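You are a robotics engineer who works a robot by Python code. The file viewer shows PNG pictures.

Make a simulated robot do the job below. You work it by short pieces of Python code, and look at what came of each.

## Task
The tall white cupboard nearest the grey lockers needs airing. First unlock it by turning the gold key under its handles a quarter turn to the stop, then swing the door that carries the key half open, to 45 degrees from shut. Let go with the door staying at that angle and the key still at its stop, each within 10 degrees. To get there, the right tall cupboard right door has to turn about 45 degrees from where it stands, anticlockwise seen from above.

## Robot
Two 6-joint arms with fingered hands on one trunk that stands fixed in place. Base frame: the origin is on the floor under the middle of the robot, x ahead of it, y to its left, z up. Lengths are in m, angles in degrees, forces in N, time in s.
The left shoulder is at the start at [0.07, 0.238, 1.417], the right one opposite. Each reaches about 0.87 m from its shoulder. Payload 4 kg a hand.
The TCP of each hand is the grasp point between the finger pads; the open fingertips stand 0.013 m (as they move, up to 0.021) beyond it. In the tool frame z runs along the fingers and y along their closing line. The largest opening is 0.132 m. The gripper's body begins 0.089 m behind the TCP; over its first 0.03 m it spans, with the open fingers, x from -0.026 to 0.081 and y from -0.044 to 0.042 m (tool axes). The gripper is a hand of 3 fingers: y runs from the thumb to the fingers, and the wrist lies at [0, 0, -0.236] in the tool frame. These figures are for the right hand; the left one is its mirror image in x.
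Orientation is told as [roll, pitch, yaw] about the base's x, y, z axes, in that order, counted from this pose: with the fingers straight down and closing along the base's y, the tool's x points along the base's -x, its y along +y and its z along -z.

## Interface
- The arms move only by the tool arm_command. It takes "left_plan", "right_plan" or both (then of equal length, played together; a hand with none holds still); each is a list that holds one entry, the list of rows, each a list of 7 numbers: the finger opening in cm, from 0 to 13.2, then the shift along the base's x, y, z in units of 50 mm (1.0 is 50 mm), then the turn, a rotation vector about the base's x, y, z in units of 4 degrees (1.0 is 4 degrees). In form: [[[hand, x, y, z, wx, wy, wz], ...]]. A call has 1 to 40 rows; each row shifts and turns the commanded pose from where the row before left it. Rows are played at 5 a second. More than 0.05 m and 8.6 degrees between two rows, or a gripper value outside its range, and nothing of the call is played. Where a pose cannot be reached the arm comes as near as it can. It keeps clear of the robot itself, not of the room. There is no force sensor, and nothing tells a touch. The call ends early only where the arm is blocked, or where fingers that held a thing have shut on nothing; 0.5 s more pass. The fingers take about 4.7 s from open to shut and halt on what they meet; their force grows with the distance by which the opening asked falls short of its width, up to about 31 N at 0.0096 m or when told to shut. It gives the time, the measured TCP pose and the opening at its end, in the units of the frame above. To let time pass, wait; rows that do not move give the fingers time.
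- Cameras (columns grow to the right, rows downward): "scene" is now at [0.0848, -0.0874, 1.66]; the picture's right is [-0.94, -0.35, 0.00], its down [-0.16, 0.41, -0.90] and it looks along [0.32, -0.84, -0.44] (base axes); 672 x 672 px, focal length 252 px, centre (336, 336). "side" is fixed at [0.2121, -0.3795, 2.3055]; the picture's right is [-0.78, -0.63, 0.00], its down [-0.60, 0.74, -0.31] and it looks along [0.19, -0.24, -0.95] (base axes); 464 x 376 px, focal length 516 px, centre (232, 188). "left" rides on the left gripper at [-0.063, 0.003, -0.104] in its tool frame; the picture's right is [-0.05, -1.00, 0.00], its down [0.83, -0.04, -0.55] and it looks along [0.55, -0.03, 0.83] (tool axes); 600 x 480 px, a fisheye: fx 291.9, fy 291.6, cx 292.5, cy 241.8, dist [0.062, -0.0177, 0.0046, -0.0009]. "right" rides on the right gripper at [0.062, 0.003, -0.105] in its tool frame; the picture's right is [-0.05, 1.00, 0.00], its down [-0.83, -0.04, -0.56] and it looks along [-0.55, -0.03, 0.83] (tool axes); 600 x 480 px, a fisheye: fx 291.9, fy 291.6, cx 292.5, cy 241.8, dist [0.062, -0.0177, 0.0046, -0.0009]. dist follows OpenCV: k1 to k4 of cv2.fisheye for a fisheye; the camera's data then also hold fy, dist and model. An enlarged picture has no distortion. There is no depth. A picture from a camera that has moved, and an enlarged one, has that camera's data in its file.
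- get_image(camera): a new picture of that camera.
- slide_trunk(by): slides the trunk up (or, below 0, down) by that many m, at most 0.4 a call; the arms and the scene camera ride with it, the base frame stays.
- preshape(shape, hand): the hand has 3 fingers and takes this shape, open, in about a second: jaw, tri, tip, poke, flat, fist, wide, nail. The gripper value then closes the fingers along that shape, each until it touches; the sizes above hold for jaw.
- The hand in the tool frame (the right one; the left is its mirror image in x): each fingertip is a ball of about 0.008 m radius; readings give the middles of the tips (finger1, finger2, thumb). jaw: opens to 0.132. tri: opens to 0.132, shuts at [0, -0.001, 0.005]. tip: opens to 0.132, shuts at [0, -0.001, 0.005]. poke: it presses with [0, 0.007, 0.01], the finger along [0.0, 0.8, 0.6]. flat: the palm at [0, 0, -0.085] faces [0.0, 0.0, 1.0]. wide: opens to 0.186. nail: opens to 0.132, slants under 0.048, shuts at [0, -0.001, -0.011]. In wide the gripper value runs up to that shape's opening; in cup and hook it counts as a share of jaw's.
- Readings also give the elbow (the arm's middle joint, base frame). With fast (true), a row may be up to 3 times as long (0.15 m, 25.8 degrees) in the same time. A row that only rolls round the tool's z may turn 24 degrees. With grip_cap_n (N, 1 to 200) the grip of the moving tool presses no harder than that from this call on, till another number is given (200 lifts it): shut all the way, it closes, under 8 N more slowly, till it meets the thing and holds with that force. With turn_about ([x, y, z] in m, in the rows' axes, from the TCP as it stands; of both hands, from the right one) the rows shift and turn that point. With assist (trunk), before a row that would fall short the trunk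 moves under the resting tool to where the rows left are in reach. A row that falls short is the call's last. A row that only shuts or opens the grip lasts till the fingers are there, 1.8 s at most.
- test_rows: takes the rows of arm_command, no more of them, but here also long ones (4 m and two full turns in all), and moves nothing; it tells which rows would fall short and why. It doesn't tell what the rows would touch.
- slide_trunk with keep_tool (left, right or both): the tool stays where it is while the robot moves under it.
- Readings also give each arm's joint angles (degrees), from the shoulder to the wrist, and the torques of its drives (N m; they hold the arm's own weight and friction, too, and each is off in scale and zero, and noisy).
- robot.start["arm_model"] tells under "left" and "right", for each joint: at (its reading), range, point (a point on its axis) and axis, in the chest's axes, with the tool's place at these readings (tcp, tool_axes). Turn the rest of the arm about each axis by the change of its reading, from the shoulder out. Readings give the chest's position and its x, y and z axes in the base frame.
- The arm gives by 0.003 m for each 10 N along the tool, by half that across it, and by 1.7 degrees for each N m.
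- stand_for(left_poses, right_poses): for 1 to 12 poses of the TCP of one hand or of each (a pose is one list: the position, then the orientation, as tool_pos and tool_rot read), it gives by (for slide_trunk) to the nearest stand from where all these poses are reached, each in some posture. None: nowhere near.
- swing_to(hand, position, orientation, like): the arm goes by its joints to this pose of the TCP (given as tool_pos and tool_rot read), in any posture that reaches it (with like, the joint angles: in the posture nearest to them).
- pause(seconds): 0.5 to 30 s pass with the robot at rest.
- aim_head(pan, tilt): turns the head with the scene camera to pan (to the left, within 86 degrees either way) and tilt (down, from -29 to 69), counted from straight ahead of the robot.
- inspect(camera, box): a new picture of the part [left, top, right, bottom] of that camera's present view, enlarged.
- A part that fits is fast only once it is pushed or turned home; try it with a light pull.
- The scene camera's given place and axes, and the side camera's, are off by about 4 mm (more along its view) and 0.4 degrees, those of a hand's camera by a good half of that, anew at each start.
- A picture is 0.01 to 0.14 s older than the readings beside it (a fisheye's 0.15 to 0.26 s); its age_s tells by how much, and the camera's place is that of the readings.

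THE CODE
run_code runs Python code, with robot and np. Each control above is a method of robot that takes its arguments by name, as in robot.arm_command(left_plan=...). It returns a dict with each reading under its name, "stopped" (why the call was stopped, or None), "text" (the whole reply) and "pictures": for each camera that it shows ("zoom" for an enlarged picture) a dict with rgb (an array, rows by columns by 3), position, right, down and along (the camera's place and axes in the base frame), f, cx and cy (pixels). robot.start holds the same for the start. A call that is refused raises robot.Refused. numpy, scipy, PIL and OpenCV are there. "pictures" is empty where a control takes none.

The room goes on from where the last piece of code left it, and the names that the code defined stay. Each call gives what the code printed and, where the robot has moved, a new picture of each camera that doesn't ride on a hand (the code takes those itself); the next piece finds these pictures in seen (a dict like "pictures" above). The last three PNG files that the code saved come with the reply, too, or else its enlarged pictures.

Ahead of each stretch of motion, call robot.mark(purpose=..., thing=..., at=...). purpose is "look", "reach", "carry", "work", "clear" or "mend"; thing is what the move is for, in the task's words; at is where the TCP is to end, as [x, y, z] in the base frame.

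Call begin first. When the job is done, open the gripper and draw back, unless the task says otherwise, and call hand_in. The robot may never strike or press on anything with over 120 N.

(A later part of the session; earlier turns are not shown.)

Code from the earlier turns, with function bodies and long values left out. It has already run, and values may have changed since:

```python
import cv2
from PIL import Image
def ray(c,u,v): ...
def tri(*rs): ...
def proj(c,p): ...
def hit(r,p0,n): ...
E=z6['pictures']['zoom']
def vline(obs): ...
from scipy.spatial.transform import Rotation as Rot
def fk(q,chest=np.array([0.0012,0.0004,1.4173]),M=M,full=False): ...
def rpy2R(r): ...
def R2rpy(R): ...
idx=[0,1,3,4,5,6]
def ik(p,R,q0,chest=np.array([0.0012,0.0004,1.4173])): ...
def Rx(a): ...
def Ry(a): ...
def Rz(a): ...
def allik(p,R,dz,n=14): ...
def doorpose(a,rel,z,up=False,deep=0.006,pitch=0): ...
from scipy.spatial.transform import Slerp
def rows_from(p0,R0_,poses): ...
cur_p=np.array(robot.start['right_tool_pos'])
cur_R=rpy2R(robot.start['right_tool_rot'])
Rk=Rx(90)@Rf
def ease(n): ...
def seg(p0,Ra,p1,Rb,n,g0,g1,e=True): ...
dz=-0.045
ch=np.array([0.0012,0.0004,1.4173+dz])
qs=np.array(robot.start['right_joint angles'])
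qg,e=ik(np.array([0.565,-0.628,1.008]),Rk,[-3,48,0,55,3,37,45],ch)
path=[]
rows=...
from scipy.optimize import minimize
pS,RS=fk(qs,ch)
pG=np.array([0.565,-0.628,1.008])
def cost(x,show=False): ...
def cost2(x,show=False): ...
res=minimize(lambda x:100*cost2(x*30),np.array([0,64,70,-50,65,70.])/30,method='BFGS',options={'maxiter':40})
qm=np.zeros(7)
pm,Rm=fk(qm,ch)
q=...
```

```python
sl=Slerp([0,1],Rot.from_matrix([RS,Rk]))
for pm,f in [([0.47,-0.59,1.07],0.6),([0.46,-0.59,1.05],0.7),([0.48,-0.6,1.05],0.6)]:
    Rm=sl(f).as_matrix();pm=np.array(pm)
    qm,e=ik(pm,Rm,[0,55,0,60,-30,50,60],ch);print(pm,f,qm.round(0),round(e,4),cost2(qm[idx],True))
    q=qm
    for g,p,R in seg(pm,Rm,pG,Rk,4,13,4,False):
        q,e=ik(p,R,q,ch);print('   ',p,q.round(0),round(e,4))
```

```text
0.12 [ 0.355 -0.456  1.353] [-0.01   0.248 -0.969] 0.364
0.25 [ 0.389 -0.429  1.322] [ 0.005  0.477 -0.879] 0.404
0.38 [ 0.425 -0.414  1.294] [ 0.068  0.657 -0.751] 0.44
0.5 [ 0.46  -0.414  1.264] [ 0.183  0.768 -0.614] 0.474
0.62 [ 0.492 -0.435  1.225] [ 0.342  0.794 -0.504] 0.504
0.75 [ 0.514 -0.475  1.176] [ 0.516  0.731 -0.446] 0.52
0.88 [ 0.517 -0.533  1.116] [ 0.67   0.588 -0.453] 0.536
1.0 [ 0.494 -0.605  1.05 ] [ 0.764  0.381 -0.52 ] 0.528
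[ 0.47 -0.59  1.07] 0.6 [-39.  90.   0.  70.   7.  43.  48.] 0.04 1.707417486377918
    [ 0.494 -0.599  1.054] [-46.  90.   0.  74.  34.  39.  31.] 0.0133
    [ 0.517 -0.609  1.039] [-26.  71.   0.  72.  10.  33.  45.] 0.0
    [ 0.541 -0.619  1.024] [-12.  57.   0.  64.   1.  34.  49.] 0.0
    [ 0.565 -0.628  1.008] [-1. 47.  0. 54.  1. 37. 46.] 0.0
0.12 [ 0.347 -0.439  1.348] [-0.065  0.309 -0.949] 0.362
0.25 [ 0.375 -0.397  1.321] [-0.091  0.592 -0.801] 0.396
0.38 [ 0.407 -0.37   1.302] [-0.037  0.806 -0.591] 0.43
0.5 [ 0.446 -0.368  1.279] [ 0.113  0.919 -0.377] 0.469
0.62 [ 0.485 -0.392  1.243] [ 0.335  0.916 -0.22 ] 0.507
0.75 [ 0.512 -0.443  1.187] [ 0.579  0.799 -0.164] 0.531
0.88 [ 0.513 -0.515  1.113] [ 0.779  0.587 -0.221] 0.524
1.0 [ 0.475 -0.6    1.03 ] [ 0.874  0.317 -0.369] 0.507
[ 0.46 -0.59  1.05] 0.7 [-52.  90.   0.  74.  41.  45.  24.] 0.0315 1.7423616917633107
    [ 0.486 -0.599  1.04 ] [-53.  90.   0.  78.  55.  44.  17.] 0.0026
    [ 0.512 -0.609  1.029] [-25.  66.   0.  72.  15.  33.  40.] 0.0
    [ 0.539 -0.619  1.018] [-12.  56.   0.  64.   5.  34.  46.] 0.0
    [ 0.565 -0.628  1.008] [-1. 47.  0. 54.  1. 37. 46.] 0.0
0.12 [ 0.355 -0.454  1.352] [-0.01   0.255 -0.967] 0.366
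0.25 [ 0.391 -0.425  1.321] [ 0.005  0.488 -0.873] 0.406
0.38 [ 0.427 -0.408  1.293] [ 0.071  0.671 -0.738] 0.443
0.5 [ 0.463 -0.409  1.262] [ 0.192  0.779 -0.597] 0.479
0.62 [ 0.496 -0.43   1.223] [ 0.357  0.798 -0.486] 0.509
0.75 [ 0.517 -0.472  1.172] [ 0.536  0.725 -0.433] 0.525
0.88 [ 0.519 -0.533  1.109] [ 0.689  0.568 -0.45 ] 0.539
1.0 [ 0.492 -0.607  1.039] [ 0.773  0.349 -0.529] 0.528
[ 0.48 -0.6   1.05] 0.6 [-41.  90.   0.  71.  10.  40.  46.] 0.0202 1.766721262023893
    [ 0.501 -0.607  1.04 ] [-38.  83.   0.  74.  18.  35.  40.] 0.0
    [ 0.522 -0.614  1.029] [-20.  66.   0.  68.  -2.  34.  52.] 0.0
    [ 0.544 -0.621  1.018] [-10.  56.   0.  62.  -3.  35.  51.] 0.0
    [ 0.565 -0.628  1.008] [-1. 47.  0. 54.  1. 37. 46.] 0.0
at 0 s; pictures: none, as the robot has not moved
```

```python
sh=ch+np.array([0.0683,-0.2373,0])
def cost3(x):
    qm=np.zeros(7);qm[idx]=x;pm,Rm=fk(qm,ch);pen=0
    for g,p,R in seg(pm,Rm,pG,Rk,6,13,4,False):
        w=p-0.236*R[:,2]-sh
        pen+=300*max(0,0.36-np.hypot(w[0],w[2]))**2
    return cost2(x)+pen
res=minimize(lambda x:100*cost3(x*30),np.array([25,58,55,-85,85,70.])/30,method='BFGS',options={'maxiter':40})
qm=np.zeros(7);qm[idx]=res.x*30;print(qm,res.fun);cost2(res.x*30,True)
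pm,Rm=fk(qm,ch);q=qm
for g,p,R in seg(pm,Rm,pG,Rk,8,13.2,3.6,False):
    q,e=ik(p,R,q,ch);print(p,q.round(0),round(e,4),[(p+R@np.array(v)).round(3) for v in ([0.012,g/200+0.016,0.013],[-0.012,g/200+0.016,0.013],[0,-g/200-0.016,0.013])])
print(R2rpy(Rm),np.degrees(Rot.from_matrix(Rk@Rm.T).magnitude()))
```

```text
[ 19.42   61.096   0.     44.335 -53.99   87.595  74.202] 79.55326361390152
0.12 [ 0.353 -0.493  1.374] [ 0.071  0.184 -0.98 ] 0.355
0.25 [ 0.386 -0.5    1.356] [ 0.14   0.354 -0.925] 0.392
0.38 [ 0.419 -0.51   1.334] [ 0.212  0.499 -0.84 ] 0.425
0.5 [ 0.448 -0.522  1.305] [ 0.285  0.613 -0.736] 0.456
0.62 [ 0.474 -0.535  1.269] [ 0.362  0.692 -0.624] 0.482
0.75 [ 0.495 -0.547  1.225] [ 0.441  0.735 -0.514] 0.502
0.88 [ 0.51  -0.557  1.172] [ 0.521  0.744 -0.418] 0.519
1.0 [ 0.518 -0.562  1.11 ] [ 0.598  0.724 -0.344] 0.532
[ 0.524 -0.571  1.097] [ 13.  62.   0.  47. -46.  79.  73.] 0.0 [array([ 0.53 , -0.528,  1.162]), array([ 0.548, -0.544,  1.167]), array([ 0.527, -0.587,  1.022])]
[ 0.53  -0.579  1.084] [  7.  61.   0.  49. -38.  71.  71.] 0.0 [array([ 0.538, -0.542,  1.146]), array([ 0.554, -0.56 ,  1.15 ]), array([ 0.534, -0.591,  1.014])]
[ 0.536 -0.587  1.072] [  2.  61.   0.  51. -31.  64.  69.] 0.0 [array([ 0.546, -0.555,  1.129]), array([ 0.559, -0.575,  1.133]), array([ 0.541, -0.595,  1.007])]
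[ 0.542 -0.595  1.059] [ -1.  59.   0.  53. -24.  57.  66.] 0.0 [array([ 0.553, -0.568,  1.112]), array([ 0.563, -0.59 ,  1.115]), array([ 0.549, -0.6  ,  1.   ])]
[ 0.547 -0.603  1.046] [ -2.  57.   0.  54. -18.  51.  62.] 0.0 [array([ 0.559, -0.581,  1.095]), array([ 0.567, -0.603,  1.097]), array([ 0.556, -0.606,  0.993])]
[ 0.553 -0.612  1.033] [ -3.  54.   0.  55. -12.  46.  58.] 0.0 [array([ 0.566, -0.593,  1.077]), array([ 0.571, -0.616,  1.079]), array([ 0.564, -0.613,  0.987])]
[ 0.559 -0.62   1.021] [-3. 51.  0. 55. -5. 41. 53.] 0.0 [array([ 0.572, -0.605,  1.06 ]), array([ 0.575, -0.629,  1.061]), array([ 0.571, -0.62 ,  0.98 ])]
[ 0.565 -0.628  1.008] [-1. 47.  0. 54.  1. 37. 46.] 0.0 [array([ 0.578, -0.616,  1.042]), array([ 0.578, -0.64 ,  1.042]), array([ 0.578, -0.628,  0.974])]
[ 69.545 -10.338 -35.756] 56.805672133849384
at 0 s; pictures: none, as the robot has not moved
```

```python
def show(r):
    for k in ('stopped','time_s','right_tool_pos','right_tool_rot','right_grip_width','right_fingertips','right_joint angles','right_joint torques','chest position'):
        print(k,r.get(k))
robot.mark(purpose="reach",thing="gold key",at=[0.621,-0.628,1.008])
r=robot.slide_trunk(by=-0.045)
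r=robot.swing_to(hand="right",position=list(map(float,pm)),orientation=list(map(float,R2rpy(Rm))),like=list(map(float,qm)))
show(r)
cur_p=np.array(r['right_tool_pos']);cur_R=rpy2R(r['right_tool_rot'])
assert np.linalg.norm(cur_p-pm)<0.01 and not r['stopped']
poses=seg(cur_p,cur_R,pG,Rk,16,12.6,3.2)
r=robot.arm_command(right_plan=[rows_from(cur_p,cur_R,poses)])
print(r['text'])
cur_p,cur_R=pG.copy(),Rk
P1=robot.get_image(camera="right")['pictures']['right']
Image.fromarray(P1['rgb']).save('r.png')
print(proj(P1,[0.626,-0.628,1.008]))
```

```text
stopped None
time_s 4.6
right_tool_pos [0.518, -0.5626, 1.1098]
right_tool_rot [69.5, -10.2, -35.6]
right_grip_width 0.1319
right_fingertips [[0.0114, 0.0737, 0.0055], [-0.012, 0.0734, 0.0045], [-0.0003, -0.0753, 0.0039]]
right_joint angles [18.0, 61.9, 0.0, 45.9, -52.6, 87.0, 74.7]
right_joint torques [8.89, 11.29, 0.35, 2.49, 0.77, -0.02, -0.08]
chest position [0.0029, -0.0017, 1.3706]
time_s: 8.3
left_tool_pos: [0.3136, 0.326, 1.2134]
left_tool_rot: [0.0, 0.1, 0.0]
left_grip_width: 0.1317
left_shape: jaw
left_fingertips: [[-0.0119, 0.0747, 0.0054], [0.0119, 0.0741, 0.0045], [-0.0003, -0.0749, 0.0043]]
left_joint angles: [10.1, 111.3, 0.0, 140.8, -68.4, 80.4, -42.9]
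left_joint torques: [4.52, 9.15, -0.09, -2.39, 0.01, 0.01, -0.03]
left_elbow: [0.0788, 0.5355, 1.4942]
right_tool_pos: [0.5656, -0.6281, 1.0086]
right_tool_rot: [89.8, 0.0, -90.2]
right_grip_width: 0.0314
right_shape: jaw
right_fingertips: [[0.0117, 0.024, 0.0046], [-0.012, 0.0245, 0.0056], [0.0, -0.0233, 0.0045]]
right_joint angles: [-2.6, 48.0, 0.0, 55.7, 3.4, 35.8, 45.2]
right_joint torques: [6.4, 9.68, 0.25, 3.16, 0.42, 0.37, -0.13]
right_elbow: [0.091, -0.4774, 1.1567]
right joints allow a turn about the tool's z of: [120.0, -210.0]
trunk travel left (down, up): [-0.818, 0.122]
chest position: [0.0028, -0.0014, 1.3706]
chest axes: [[1.0, 0.0, -0.0014], [0.0, 1.0, 0.0004], [0.0014, -0.0004, 1.0]]
head pan, tilt: [-69.3, 26.1]
[293.124 177.68 ]
at 8 s; pictures: scene, side, r.png
```

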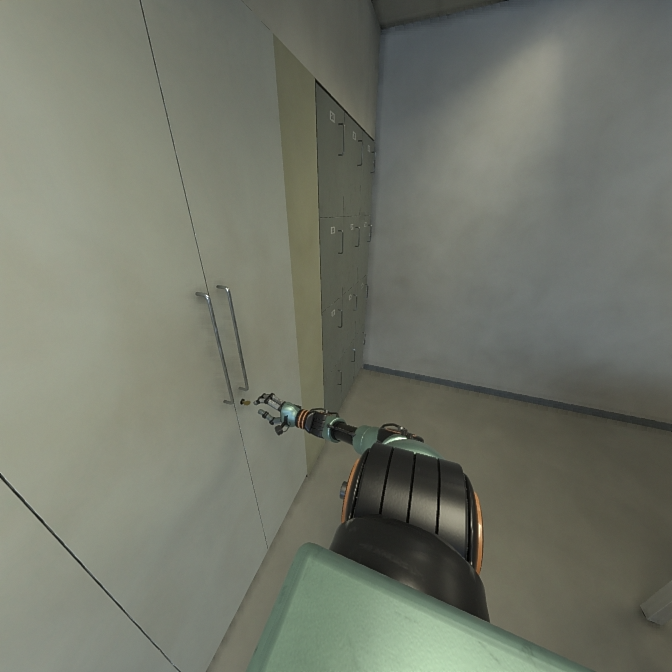

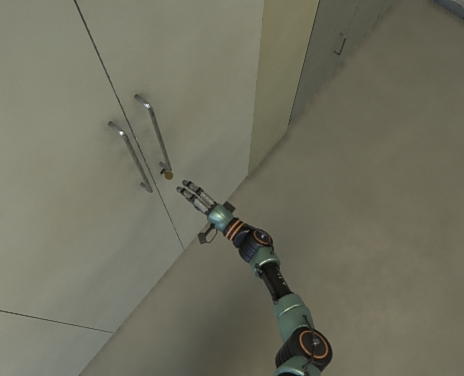

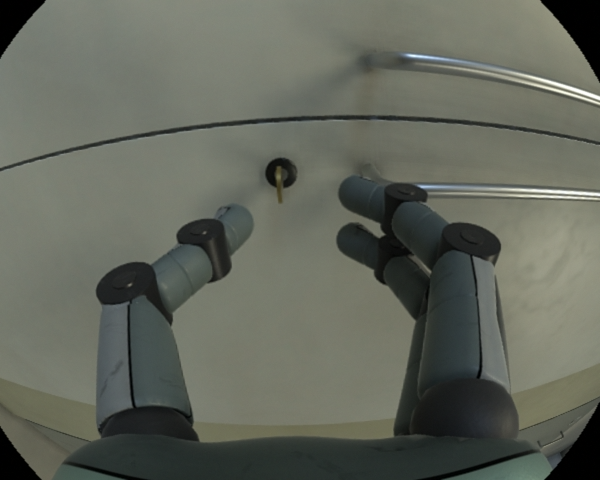

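```python
def zoom(cam,box): return robot.inspect(camera=cam,box=box)['pictures']['zoom']
Ha=zoom('right',[210,120,390,300]);Sa=zoom('scene',[230,378,278,426]);Da=zoom('side',[150,155,212,205])
tp=np.array(r['right_tool_pos']);tR=rpy2R(r['right_tool_rot'])
tips=[tp+tR@np.array(t) for t in r['right_fingertips']]
for c in (Ha,Sa,Da):
    print([proj(c,t).round(1) for t in tips],proj(c,[0.626,-0.628,1.008]),c['f'],c['position'])
```

```text
[array([455.4, 274.7]), array([447.9, 418.2]), array([113.5, 366.5])] [275.447 209.867] 899.5 [ 0.461 -0.564  1.012]
[array([380.7, 352.1]), array([436.1, 288.9]), array([436.2, 469.4])] [238.495 345.58 ] 3520.5 [ 0.085 -0.087  1.615]
[array([237.7, 250.3]), array([280. , 197.7]), array([271.9, 267. ])] [146.379 153.673] 3865.6 [ 0.212 -0.38   2.305]
at 8 s; pictures: 019_zoom.png, 020_zoom.png, 021_zoom.png
```

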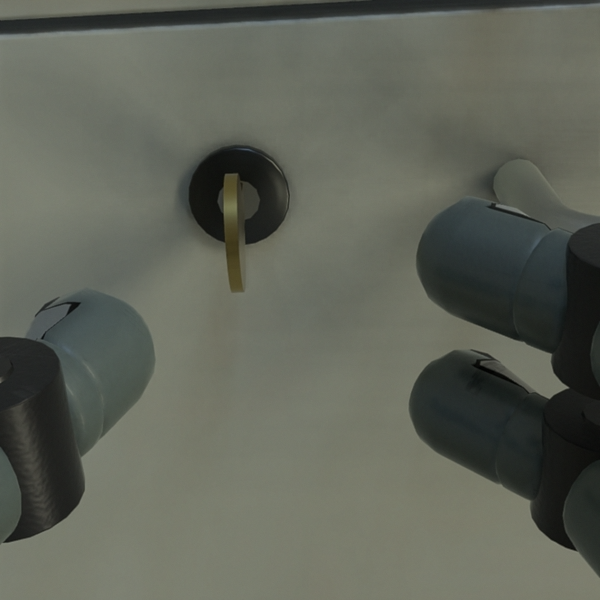

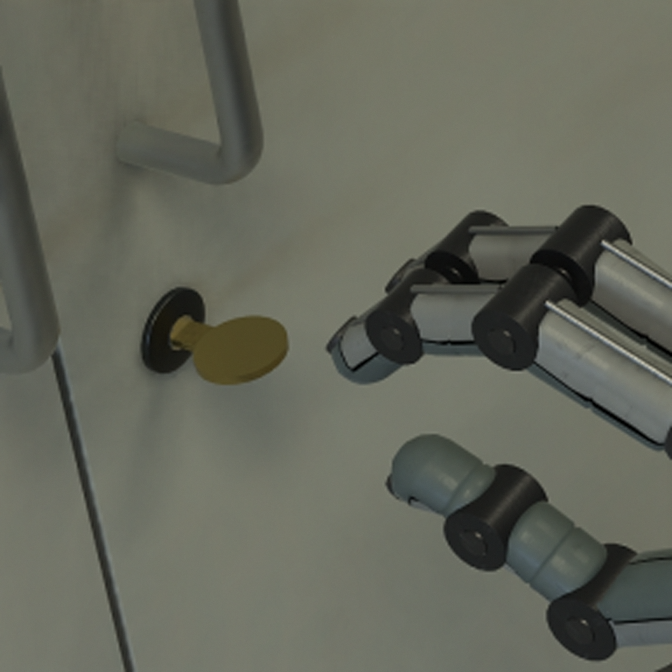

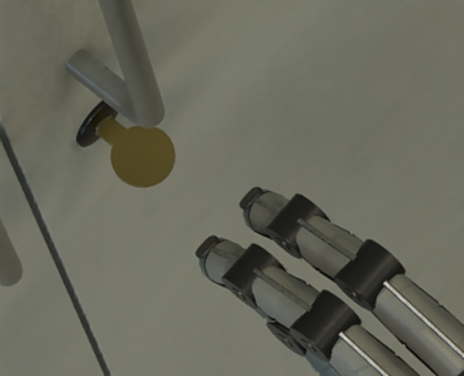

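```python
np.set_printoptions(precision=4,suppress=True,linewidth=170)
print('raw',*tri(ray(Ha,234,233),ray(Sa,240.5,350),ray(Da,142.5,156.5)))
print('corr',*tri(ray(Ha,234,251),ray(Sa,252,350),ray(Da,158.5,143.5)))
print('hand+hand',*tri(ray(Ha,234,233),ray(E,240.5,250.5)))
print('rose hh',*tri(ray(Ha,239,196),ray(E,251,304)))
print('f1',*tri(ray(Ha,470,255),ray(Sa,365,350),ray(Da,222,262)),tips[0])
print('f2',*tri(ray(Ha,460,400),ray(Da,264,212)),tips[1])
print('th',*tri(ray(Ha,100,350),ray(Sa,428,472)),tips[2])
print('rose corr',*tri(ray(Ha,239,210),ray(Sa,187,330),ray(Da,112.5,112)))
print('Rbot corr',*tri(ray(Ha,518,198),ray(Sa,143,143),ray(Da,93,48)))
print('corner corr',*tri(ray(Sa,246,155),ray(Da,161,96)))
for c,n in ((Ha,'a'),(Sa,'b'),(Da,'c')):
    im=c['rgb'].copy()
    for t in tips:
        u=proj(c,t);rad=0.008*c['f']/((t-c['position'])@c['along'])
        cv2.circle(im,(int(u[0]),int(u[1])),int(rad),(255,0,0),1)
    Image.fromarray(im).save(n+'.png')
```

```text
raw [ 0.6288 -0.6309  1.0006] [0.0026, 0.002, 0.0032]
corr [ 0.6284 -0.6359  0.9993] [0.0012, 0.001, 0.0007]
hand+hand [ 0.632  -0.634   0.9993] [0.0007, 0.0007]
rose hh [ 0.6527 -0.634   0.9995] [0.0008, 0.0008]
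f1 [ 0.571  -0.6119  1.035 ] [0.002, 0.0013, 0.0025] [ 0.5703 -0.6164  1.0326]
f2 [ 0.5707 -0.6341  1.0343] [0.0021, 0.0021] [ 0.5712 -0.6401  1.0331]
th [ 0.573  -0.6276  0.9832] [0.0006, 0.0006] [ 0.57   -0.6281  0.9853]
rose corr [ 0.6487 -0.6351  0.9998] [0.0013, 0.0007, 0.0012]
Rbot corr [ 0.6496 -0.6358  1.06  ] [0.0013, 0.0015, 0.0006]
corner corr [ 0.6183 -0.6356  1.0647] [0.0007, 0.0007]
at 8 s; pictures: a.png, b.png, c.png
```

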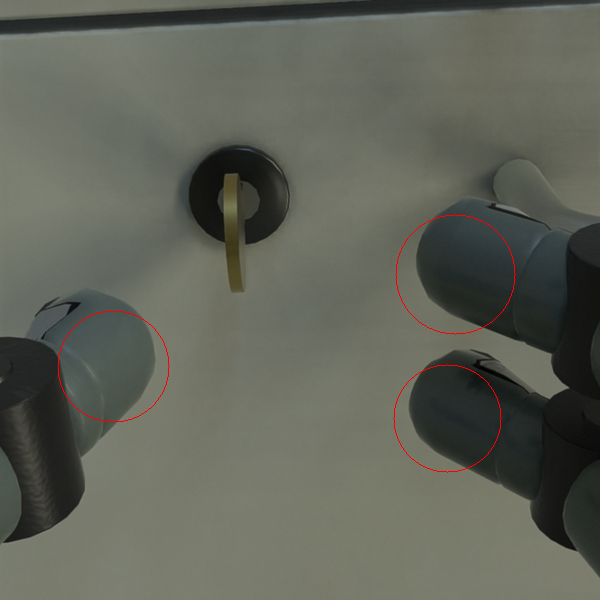

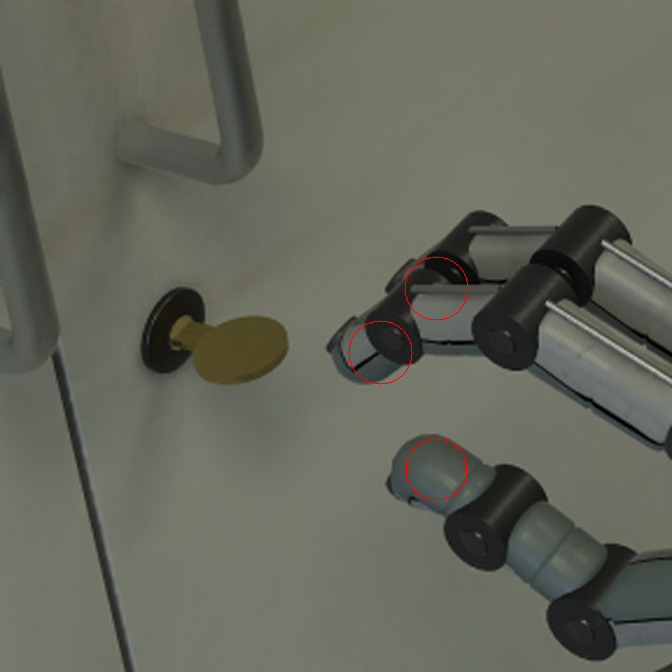

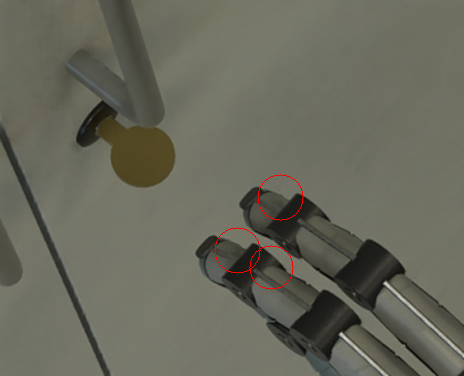

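```python
def go(poses,**kw):
    global cur_p,cur_R,r
    r=robot.arm_command(right_plan=[rows_from(cur_p,cur_R,poses)],**kw)
    if r['stopped']:
        print('STOPPED',r['text'])
        cur_p=np.array(r['right_tool_pos']);cur_R=rpy2R(r['right_tool_rot'])
    else:
        cur_p,cur_R=np.array(poses[-1][1],float),poses[-1][2]
    show(r)
    return r
pK=np.array([0.625,-0.635,0.9993])
robot.mark(purpose="reach",thing="gold key",at=list(map(float,pK)))
s=ease(6);poses=[]
for i,t in enumerate(s):
    tl=min(1,t*1.6)
    p=cur_p+(pK-cur_p)*np.array([t,tl,tl])
    poses.append((3.2-1.4*(i+1)/6,p,Rk))
go(poses)
def look(hb=[200,170,390,360]):
    global Ha,Sa,Da,tips
    Ha=zoom('right',hb);Sa=zoom('scene',[225,378,273,426]);Da=zoom('side',[145,155,207,205])
    tp=np.array(r['right_tool_pos']);tR=rpy2R(r['right_tool_rot'])
    tips=[tp+tR@np.array(t) for t in r['right_fingertips']]
    print('tips',tips)
look()
print(proj(Ha,[0.630,-0.635,0.9995]),proj(Ha,[0.650,-0.635,0.9995]))
```

```text
stopped None
time_s 10.1
right_tool_pos [0.6249, -0.6338, 0.9993]
right_tool_rot [89.8, 0.0, -90.1]
right_grip_width 0.0187
right_fingertips [[0.0123, 0.0175, 0.0052], [-0.0115, 0.0148, 0.0047], [0.0005, -0.0179, 0.0039]]
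right_joint angles [19.7, 40.9, 0.0, 32.4, -18.6, 43.8, 52.7]
right_joint torques [10.21, 9.12, 0.25, 4.09, 0.44, 0.3, -0.07]
chest position [0.0031, -0.0014, 1.3706]
tips [array([ 0.6302, -0.6215,  1.0168]), array([ 0.6296, -0.6453,  1.0141]), array([ 0.6287, -0.6333,  0.9814])]
[286.3004 180.2653] [287.0893 119.268 ]
at 10 s; pictures: scene, side, 023_zoom.png, 024_zoom.png, 025_zoom.png
```

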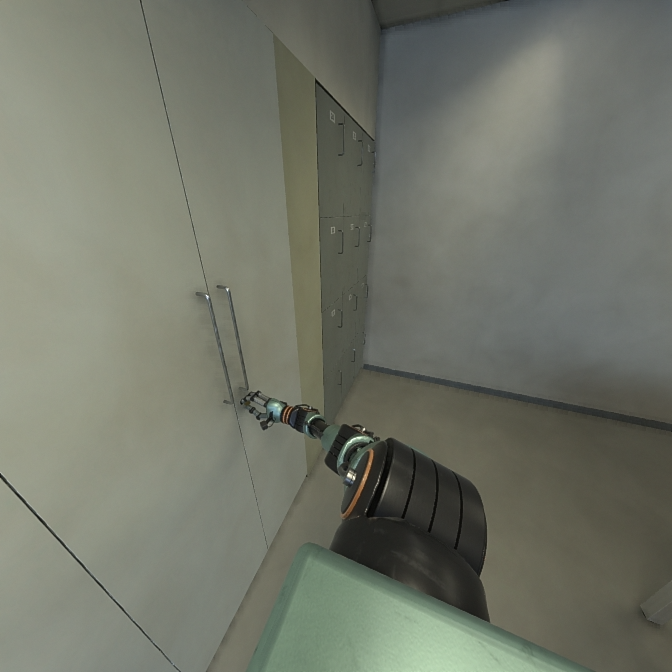

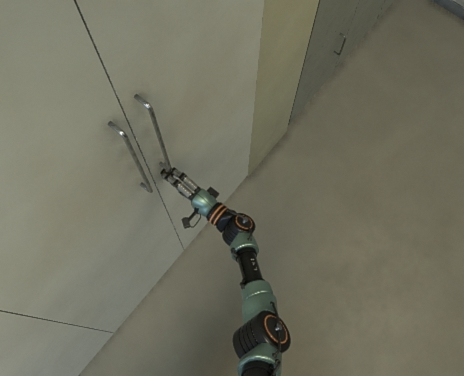

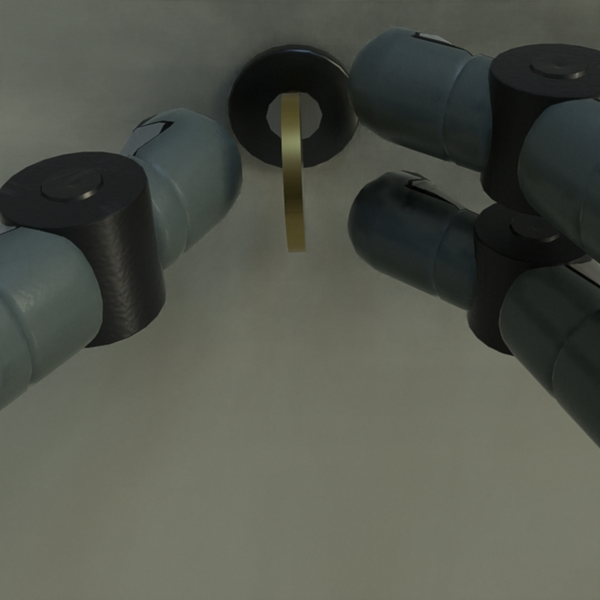

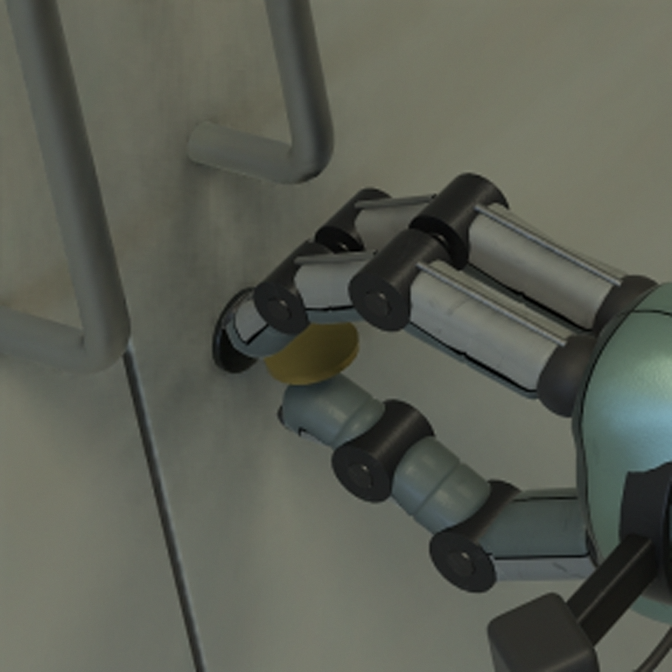

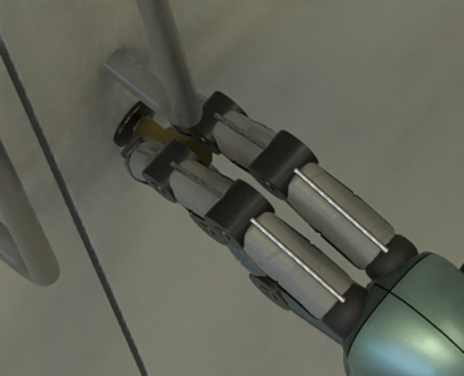

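```python
print([proj(Ha,t) for t in tips])
print(hit(ray(Ha,293.5,171.5),[0.630,0,0],[1,0,0]),hit(ray(Ha,293.5,171.5),[0.628,0,0],[1,0,0]))
pK=np.array([0.625,-0.6358,0.9995])
go([(1.2,pK,Rk),(0,pK,Rk),(0,pK,Rk)],grip_cap_n=15)
look([230,160,360,290])
```

```text
[array([404.0371,  91.9236]), array([383.5643, 234.3032]), array([163.3189, 180.1036])]
[ 0.63   -0.6335  1.0007] [ 0.628  -0.6324  1.0007]
stopped None
time_s 12.0
right_tool_pos [0.6254, -0.6346, 1.0005]
right_tool_rot [89.9, 0.0, -90.1]
right_grip_width 0.0001
right_fingertips [[0.0128, 0.007, 0.0056], [-0.012, 0.0071, 0.0056], [-0.0004, -0.0067, 0.004]]
right_joint angles [20.0, 41.0, 0.0, 31.8, -18.7, 44.2, 52.7]
right_joint torques [10.63, 8.44, 0.38, 3.18, 0.26, 0.41, -0.07]
chest position [0.0034, -0.0013, 1.3706]
tips [array([ 0.631 , -0.6218,  1.0075]), array([ 0.631 , -0.6466,  1.0076]), array([ 0.6294, -0.635 ,  0.9938])]
at 12 s; pictures: scene, side, 028_zoom.png, 029_zoom.png, 030_zoom.png
```

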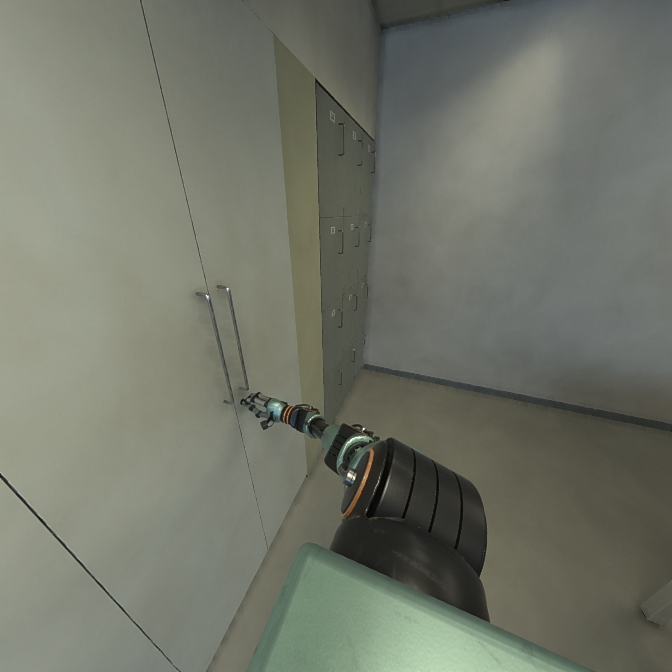

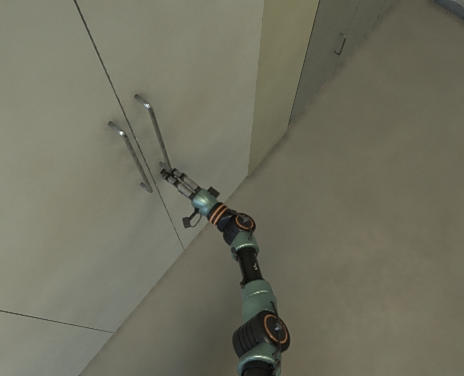

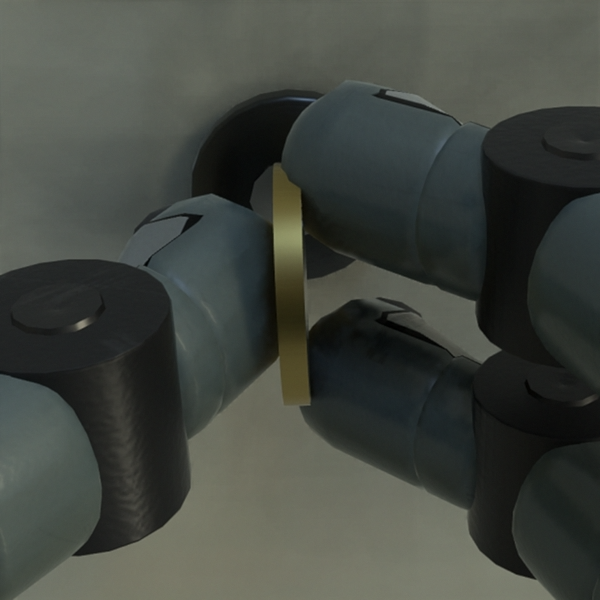

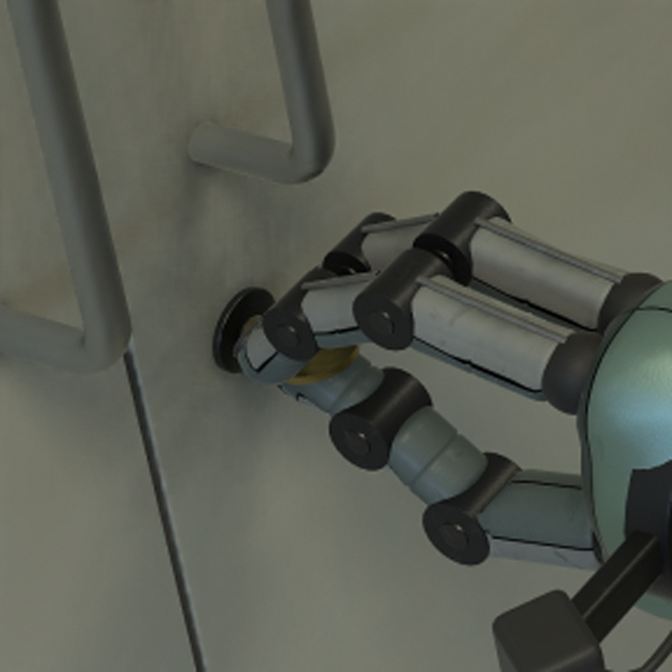

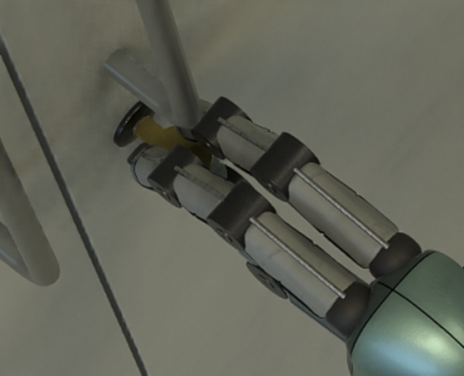

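```python
robot.mark(purpose="work",thing="gold key",at=list(map(float,pK)))
H0=Ha
go([(0,pK,Rx(a)@Rk) for a in (3,7,11)])
look([230,160,360,290])
```

```text
stopped None
time_s 13.1
right_tool_pos [0.6251, -0.6348, 1.0005]
right_tool_rot [90.2, 10.7, -90.1]
right_grip_width 0.0001
right_fingertips [[0.0121, 0.0051, 0.005], [-0.0117, 0.0081, 0.0045], [-0.0004, -0.0067, 0.004]]
right_joint angles [20.4, 40.8, 0.0, 31.1, -18.5, 44.7, 63.0]
right_joint torques [10.88, 7.99, 0.37, 3.48, 0.27, 0.45, -0.07]
chest position [0.0019, 0.0002, 1.3716]
tips [array([ 0.6301, -0.6239,  1.0078]), array([ 0.6295, -0.6478,  1.0063]), array([ 0.6291, -0.634 ,  0.9939])]
at 13 s; pictures: scene, side, 033_zoom.png, 034_zoom.png, 035_zoom.png
```

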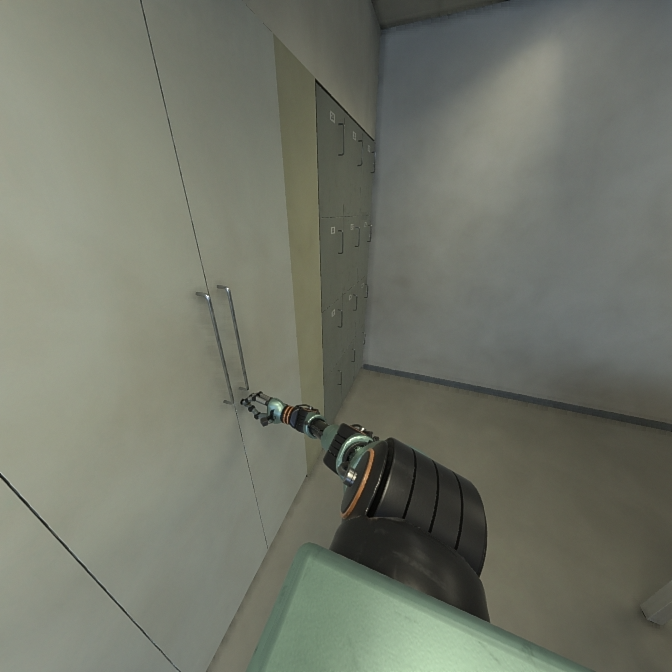

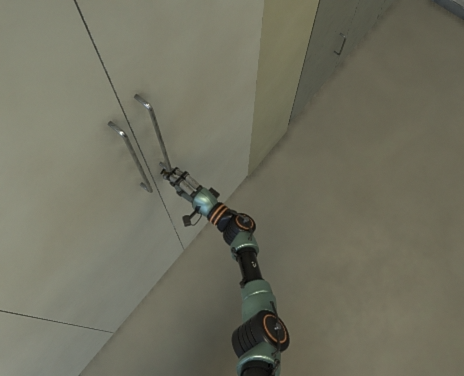

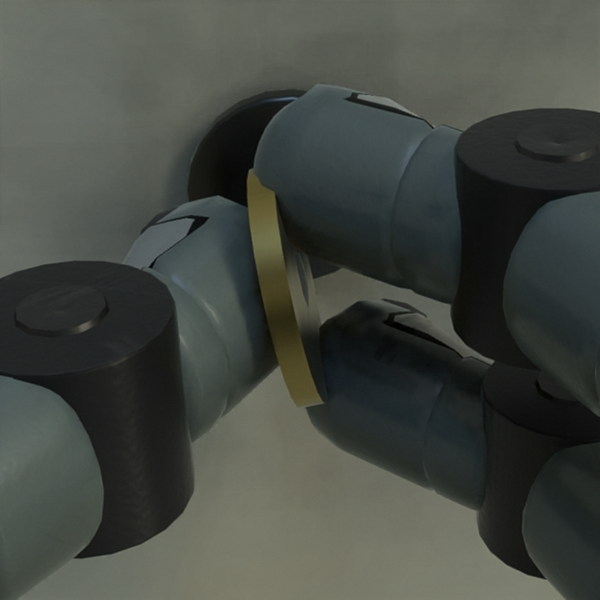

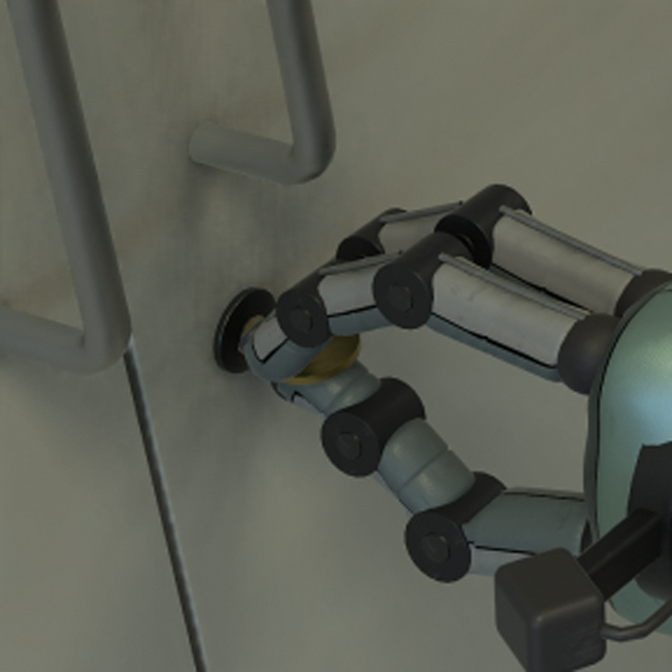

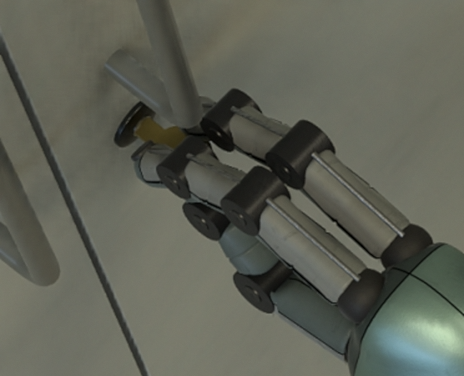

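```python
go([(0,pK,Rx(a)@Rk) for a in (6,0,-6,-12,-17)])
look([230,160,360,290])
```

```text
stopped None
time_s 14.8
right_tool_pos [0.6249, -0.6344, 1.0007]
right_tool_rot [90.1, -17.0, -90.0]
right_grip_width 0.0001
right_fingertips [[0.012, 0.0102, 0.0072], [-0.0121, 0.0038, 0.0037], [0.0003, -0.0081, 0.0043]]
right_joint angles [20.8, 40.8, 0.0, 30.6, -18.9, 45.2, 35.6]
right_joint torques [9.74, 9.52, 0.31, 3.33, 0.41, 0.01, -0.16]
chest position [0.0017, 0.0004, 1.3716]
tips [array([ 0.6321, -0.6199,  1.007 ]), array([ 0.6286, -0.6449,  1.0079]), array([ 0.6292, -0.6365,  0.9929])]
at 15 s; pictures: scene, side, 038_zoom.png, 039_zoom.png, 040_zoom.png
```

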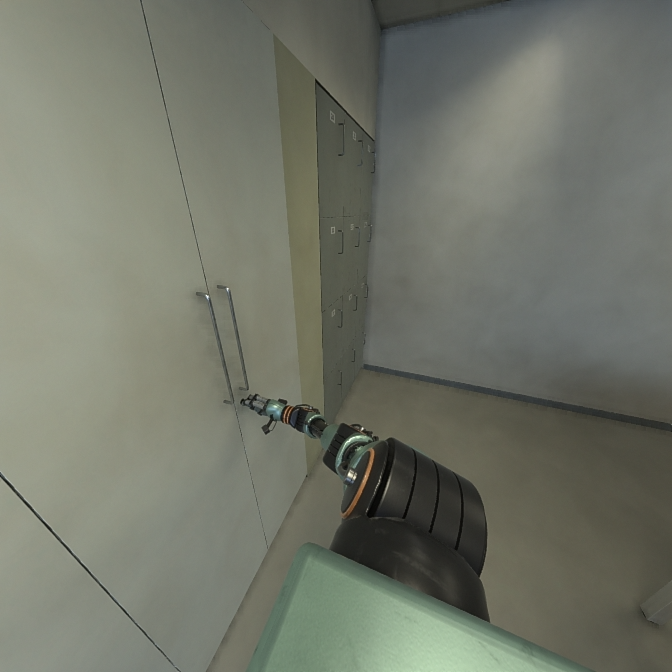

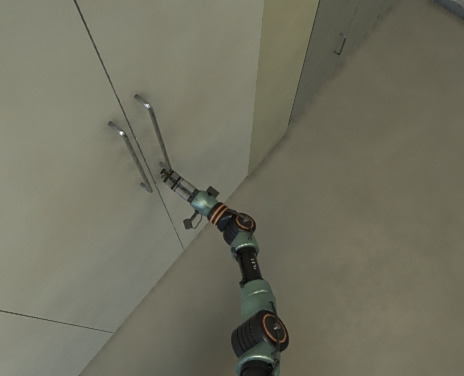

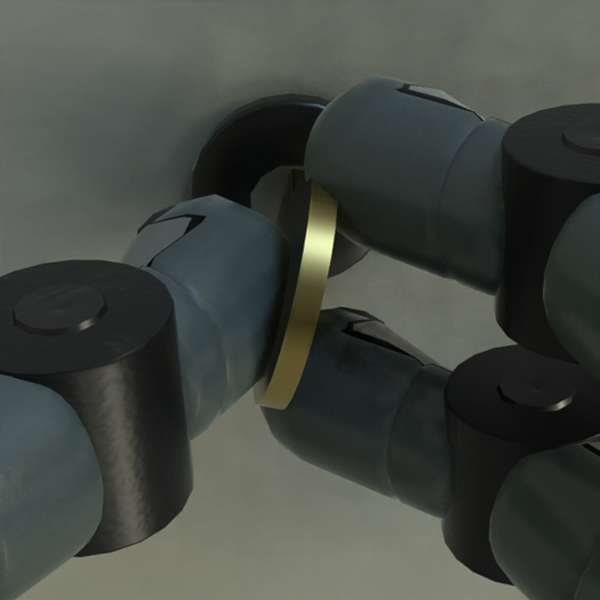

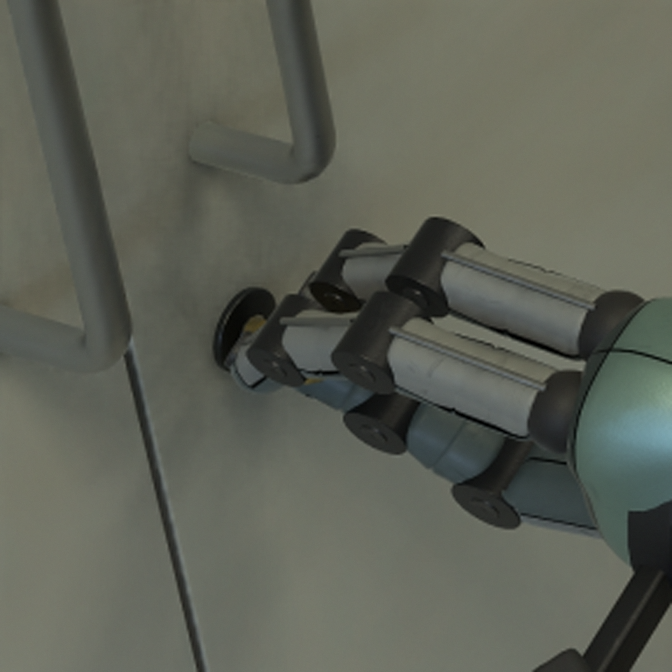

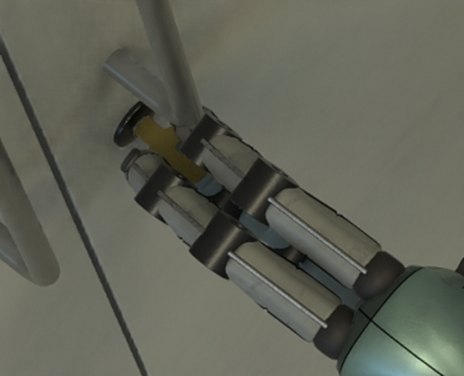

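```python
x=robot.get_image(camera='right');print(x.keys())
def keyang(c,a,b,x0=0.629):
    pa=hit(ray(c,*a),[x0,0,0],[1,0,0]);pb=hit(ray(c,*b),[x0,0,0],[1,0,0]);d=pa-pb
    return np.degrees(np.arctan2(d[2],d[1])),(pa+pb)/2
print(keyang(H0,(280,163),(297,405)),keyang(Ha,(322,186),(272,407)))
def disc(c,ctr,ang,rad=0.012,th=0.003,col=(255,0,0),im=None):
    im=c['rgb'].copy() if im is None else im
    for s in (-1,1):
        P=np.array([proj(c,np.array(ctr)+Rx(ang)@np.array([rad*np.cos(t),rad*np.sin(t),s*th/2])) for t in np.linspace(0,2*np.pi,60)])
        cv2.polylines(im,[P.round().astype(np.int32)],True,col,1)
    return im
Image.fromarray(np.hstack([disc(H0,[0.629,-0.633,1.0007],0),disc(Ha,[0.629,-0.633,1.0007],0)])).save('a.png')
```

```text
dict_keys(['stopped', 'text', 'taken', 'pictures'])
(np.float64(-0.5918726401543648), array([ 0.629 , -0.6338,  1.0015])) (np.float64(-3.1576086200742597), array([ 0.629 , -0.6347,  1.001 ]))
at 15 s; pictures: a.png
```

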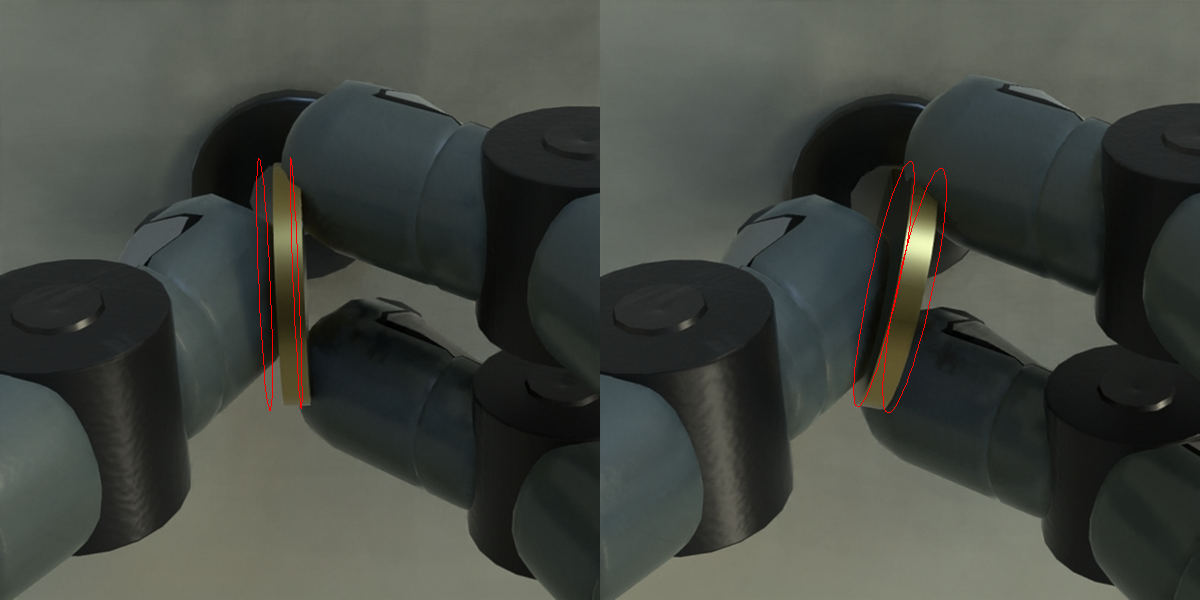

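```python
go([(0,pK,Rx(a)@Rk) for a in (-19,-23,-27,-31)],grip_cap_n=200)
look([230,160,360,290])
Image.fromarray(np.hstack([Ha['rgb'],disc(Ha,[0.629,-0.6335,1.001],-15)])).save('a.png')
Image.fromarray(Sa['rgb']).save('b.png')
```

```text
stopped None
time_s 15.8
right_tool_pos [0.6255, -0.6328, 0.9978]
right_tool_rot [90.0, -30.7, -90.0]
right_grip_width 0.0001
right_fingertips [[0.0125, 0.0092, 0.0062], [-0.0119, 0.0027, 0.0033], [0.0005, -0.0059, 0.0031]]
right_joint angles [20.5, 40.7, 0.0, 30.9, -18.7, 45.0, 21.7]
right_joint torques [11.85, 11.5, 0.32, 3.87, 1.17, 0.06, -0.1]
chest position [0.0036, 0.001, 1.3712]
tips [array([ 0.6317, -0.6174,  0.9993]), array([ 0.6288, -0.6417,  1.0062]), array([ 0.6286, -0.6354,  0.9925])]
at 16 s; pictures: scene, side, a.png, b.png
```

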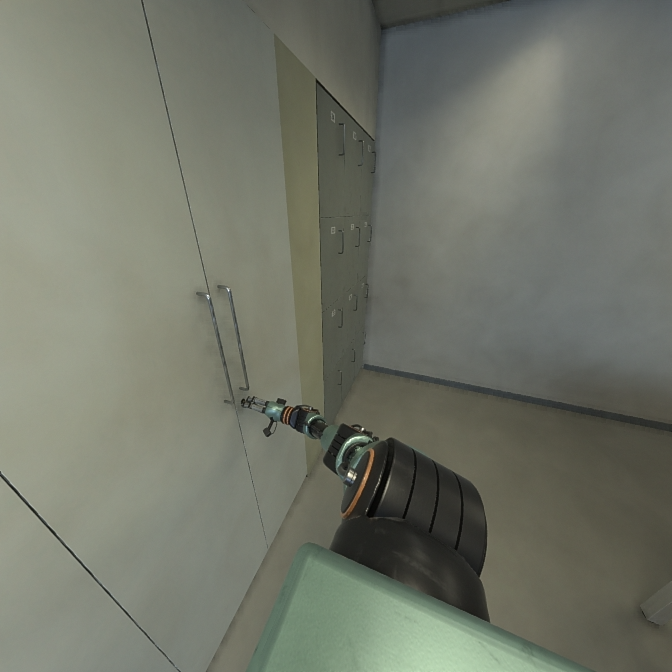

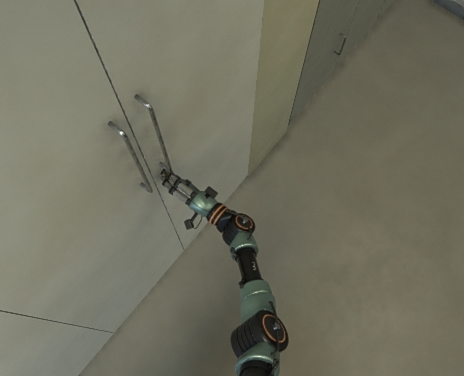

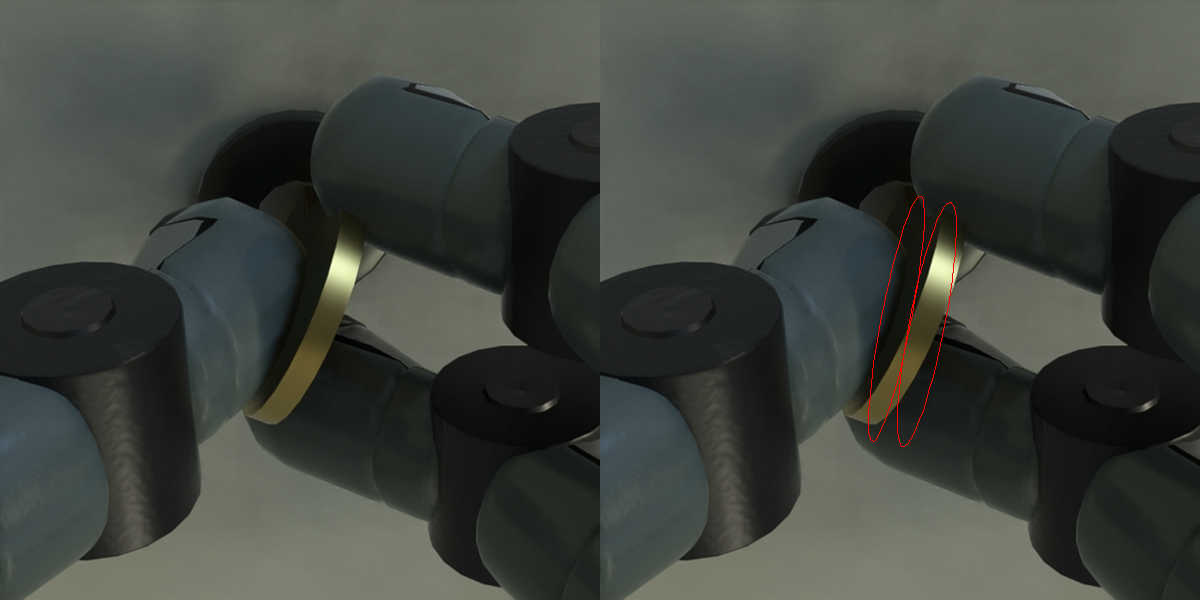

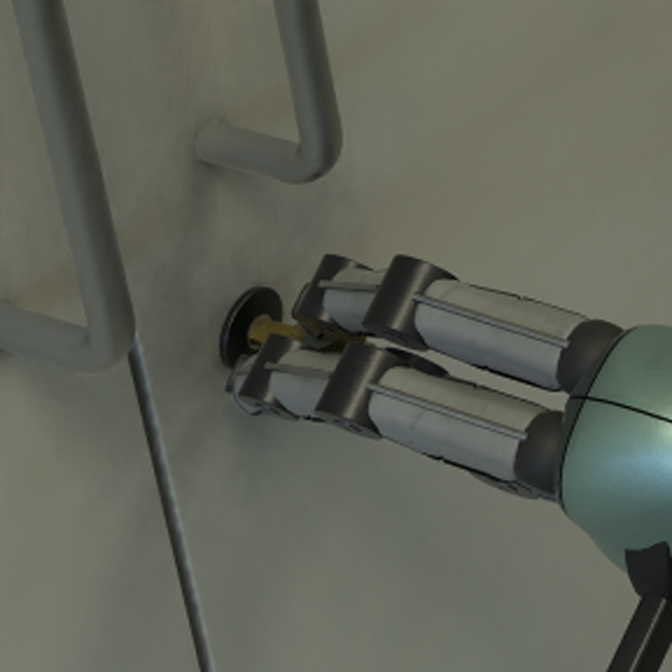

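```python
Hb=zoom('right',[262,185,338,261])
ims=[disc(Hb,[0.629,-0.633,1.0003],a,rad=0.0115,th=0.0025) for a in (0,-5)]
Image.fromarray(np.hstack([Hb['rgb']]+ims)).save('a.png')
Db=zoom('side',[152,162,184,188]);Image.fromarray(Db['rgb']).save('b.png')
Image.fromarray(robot.get_image(camera='right')['pictures']['right']['rgb']).save('c.png')
```

```text
at 16 s; pictures: a.png, b.png, c.png
```

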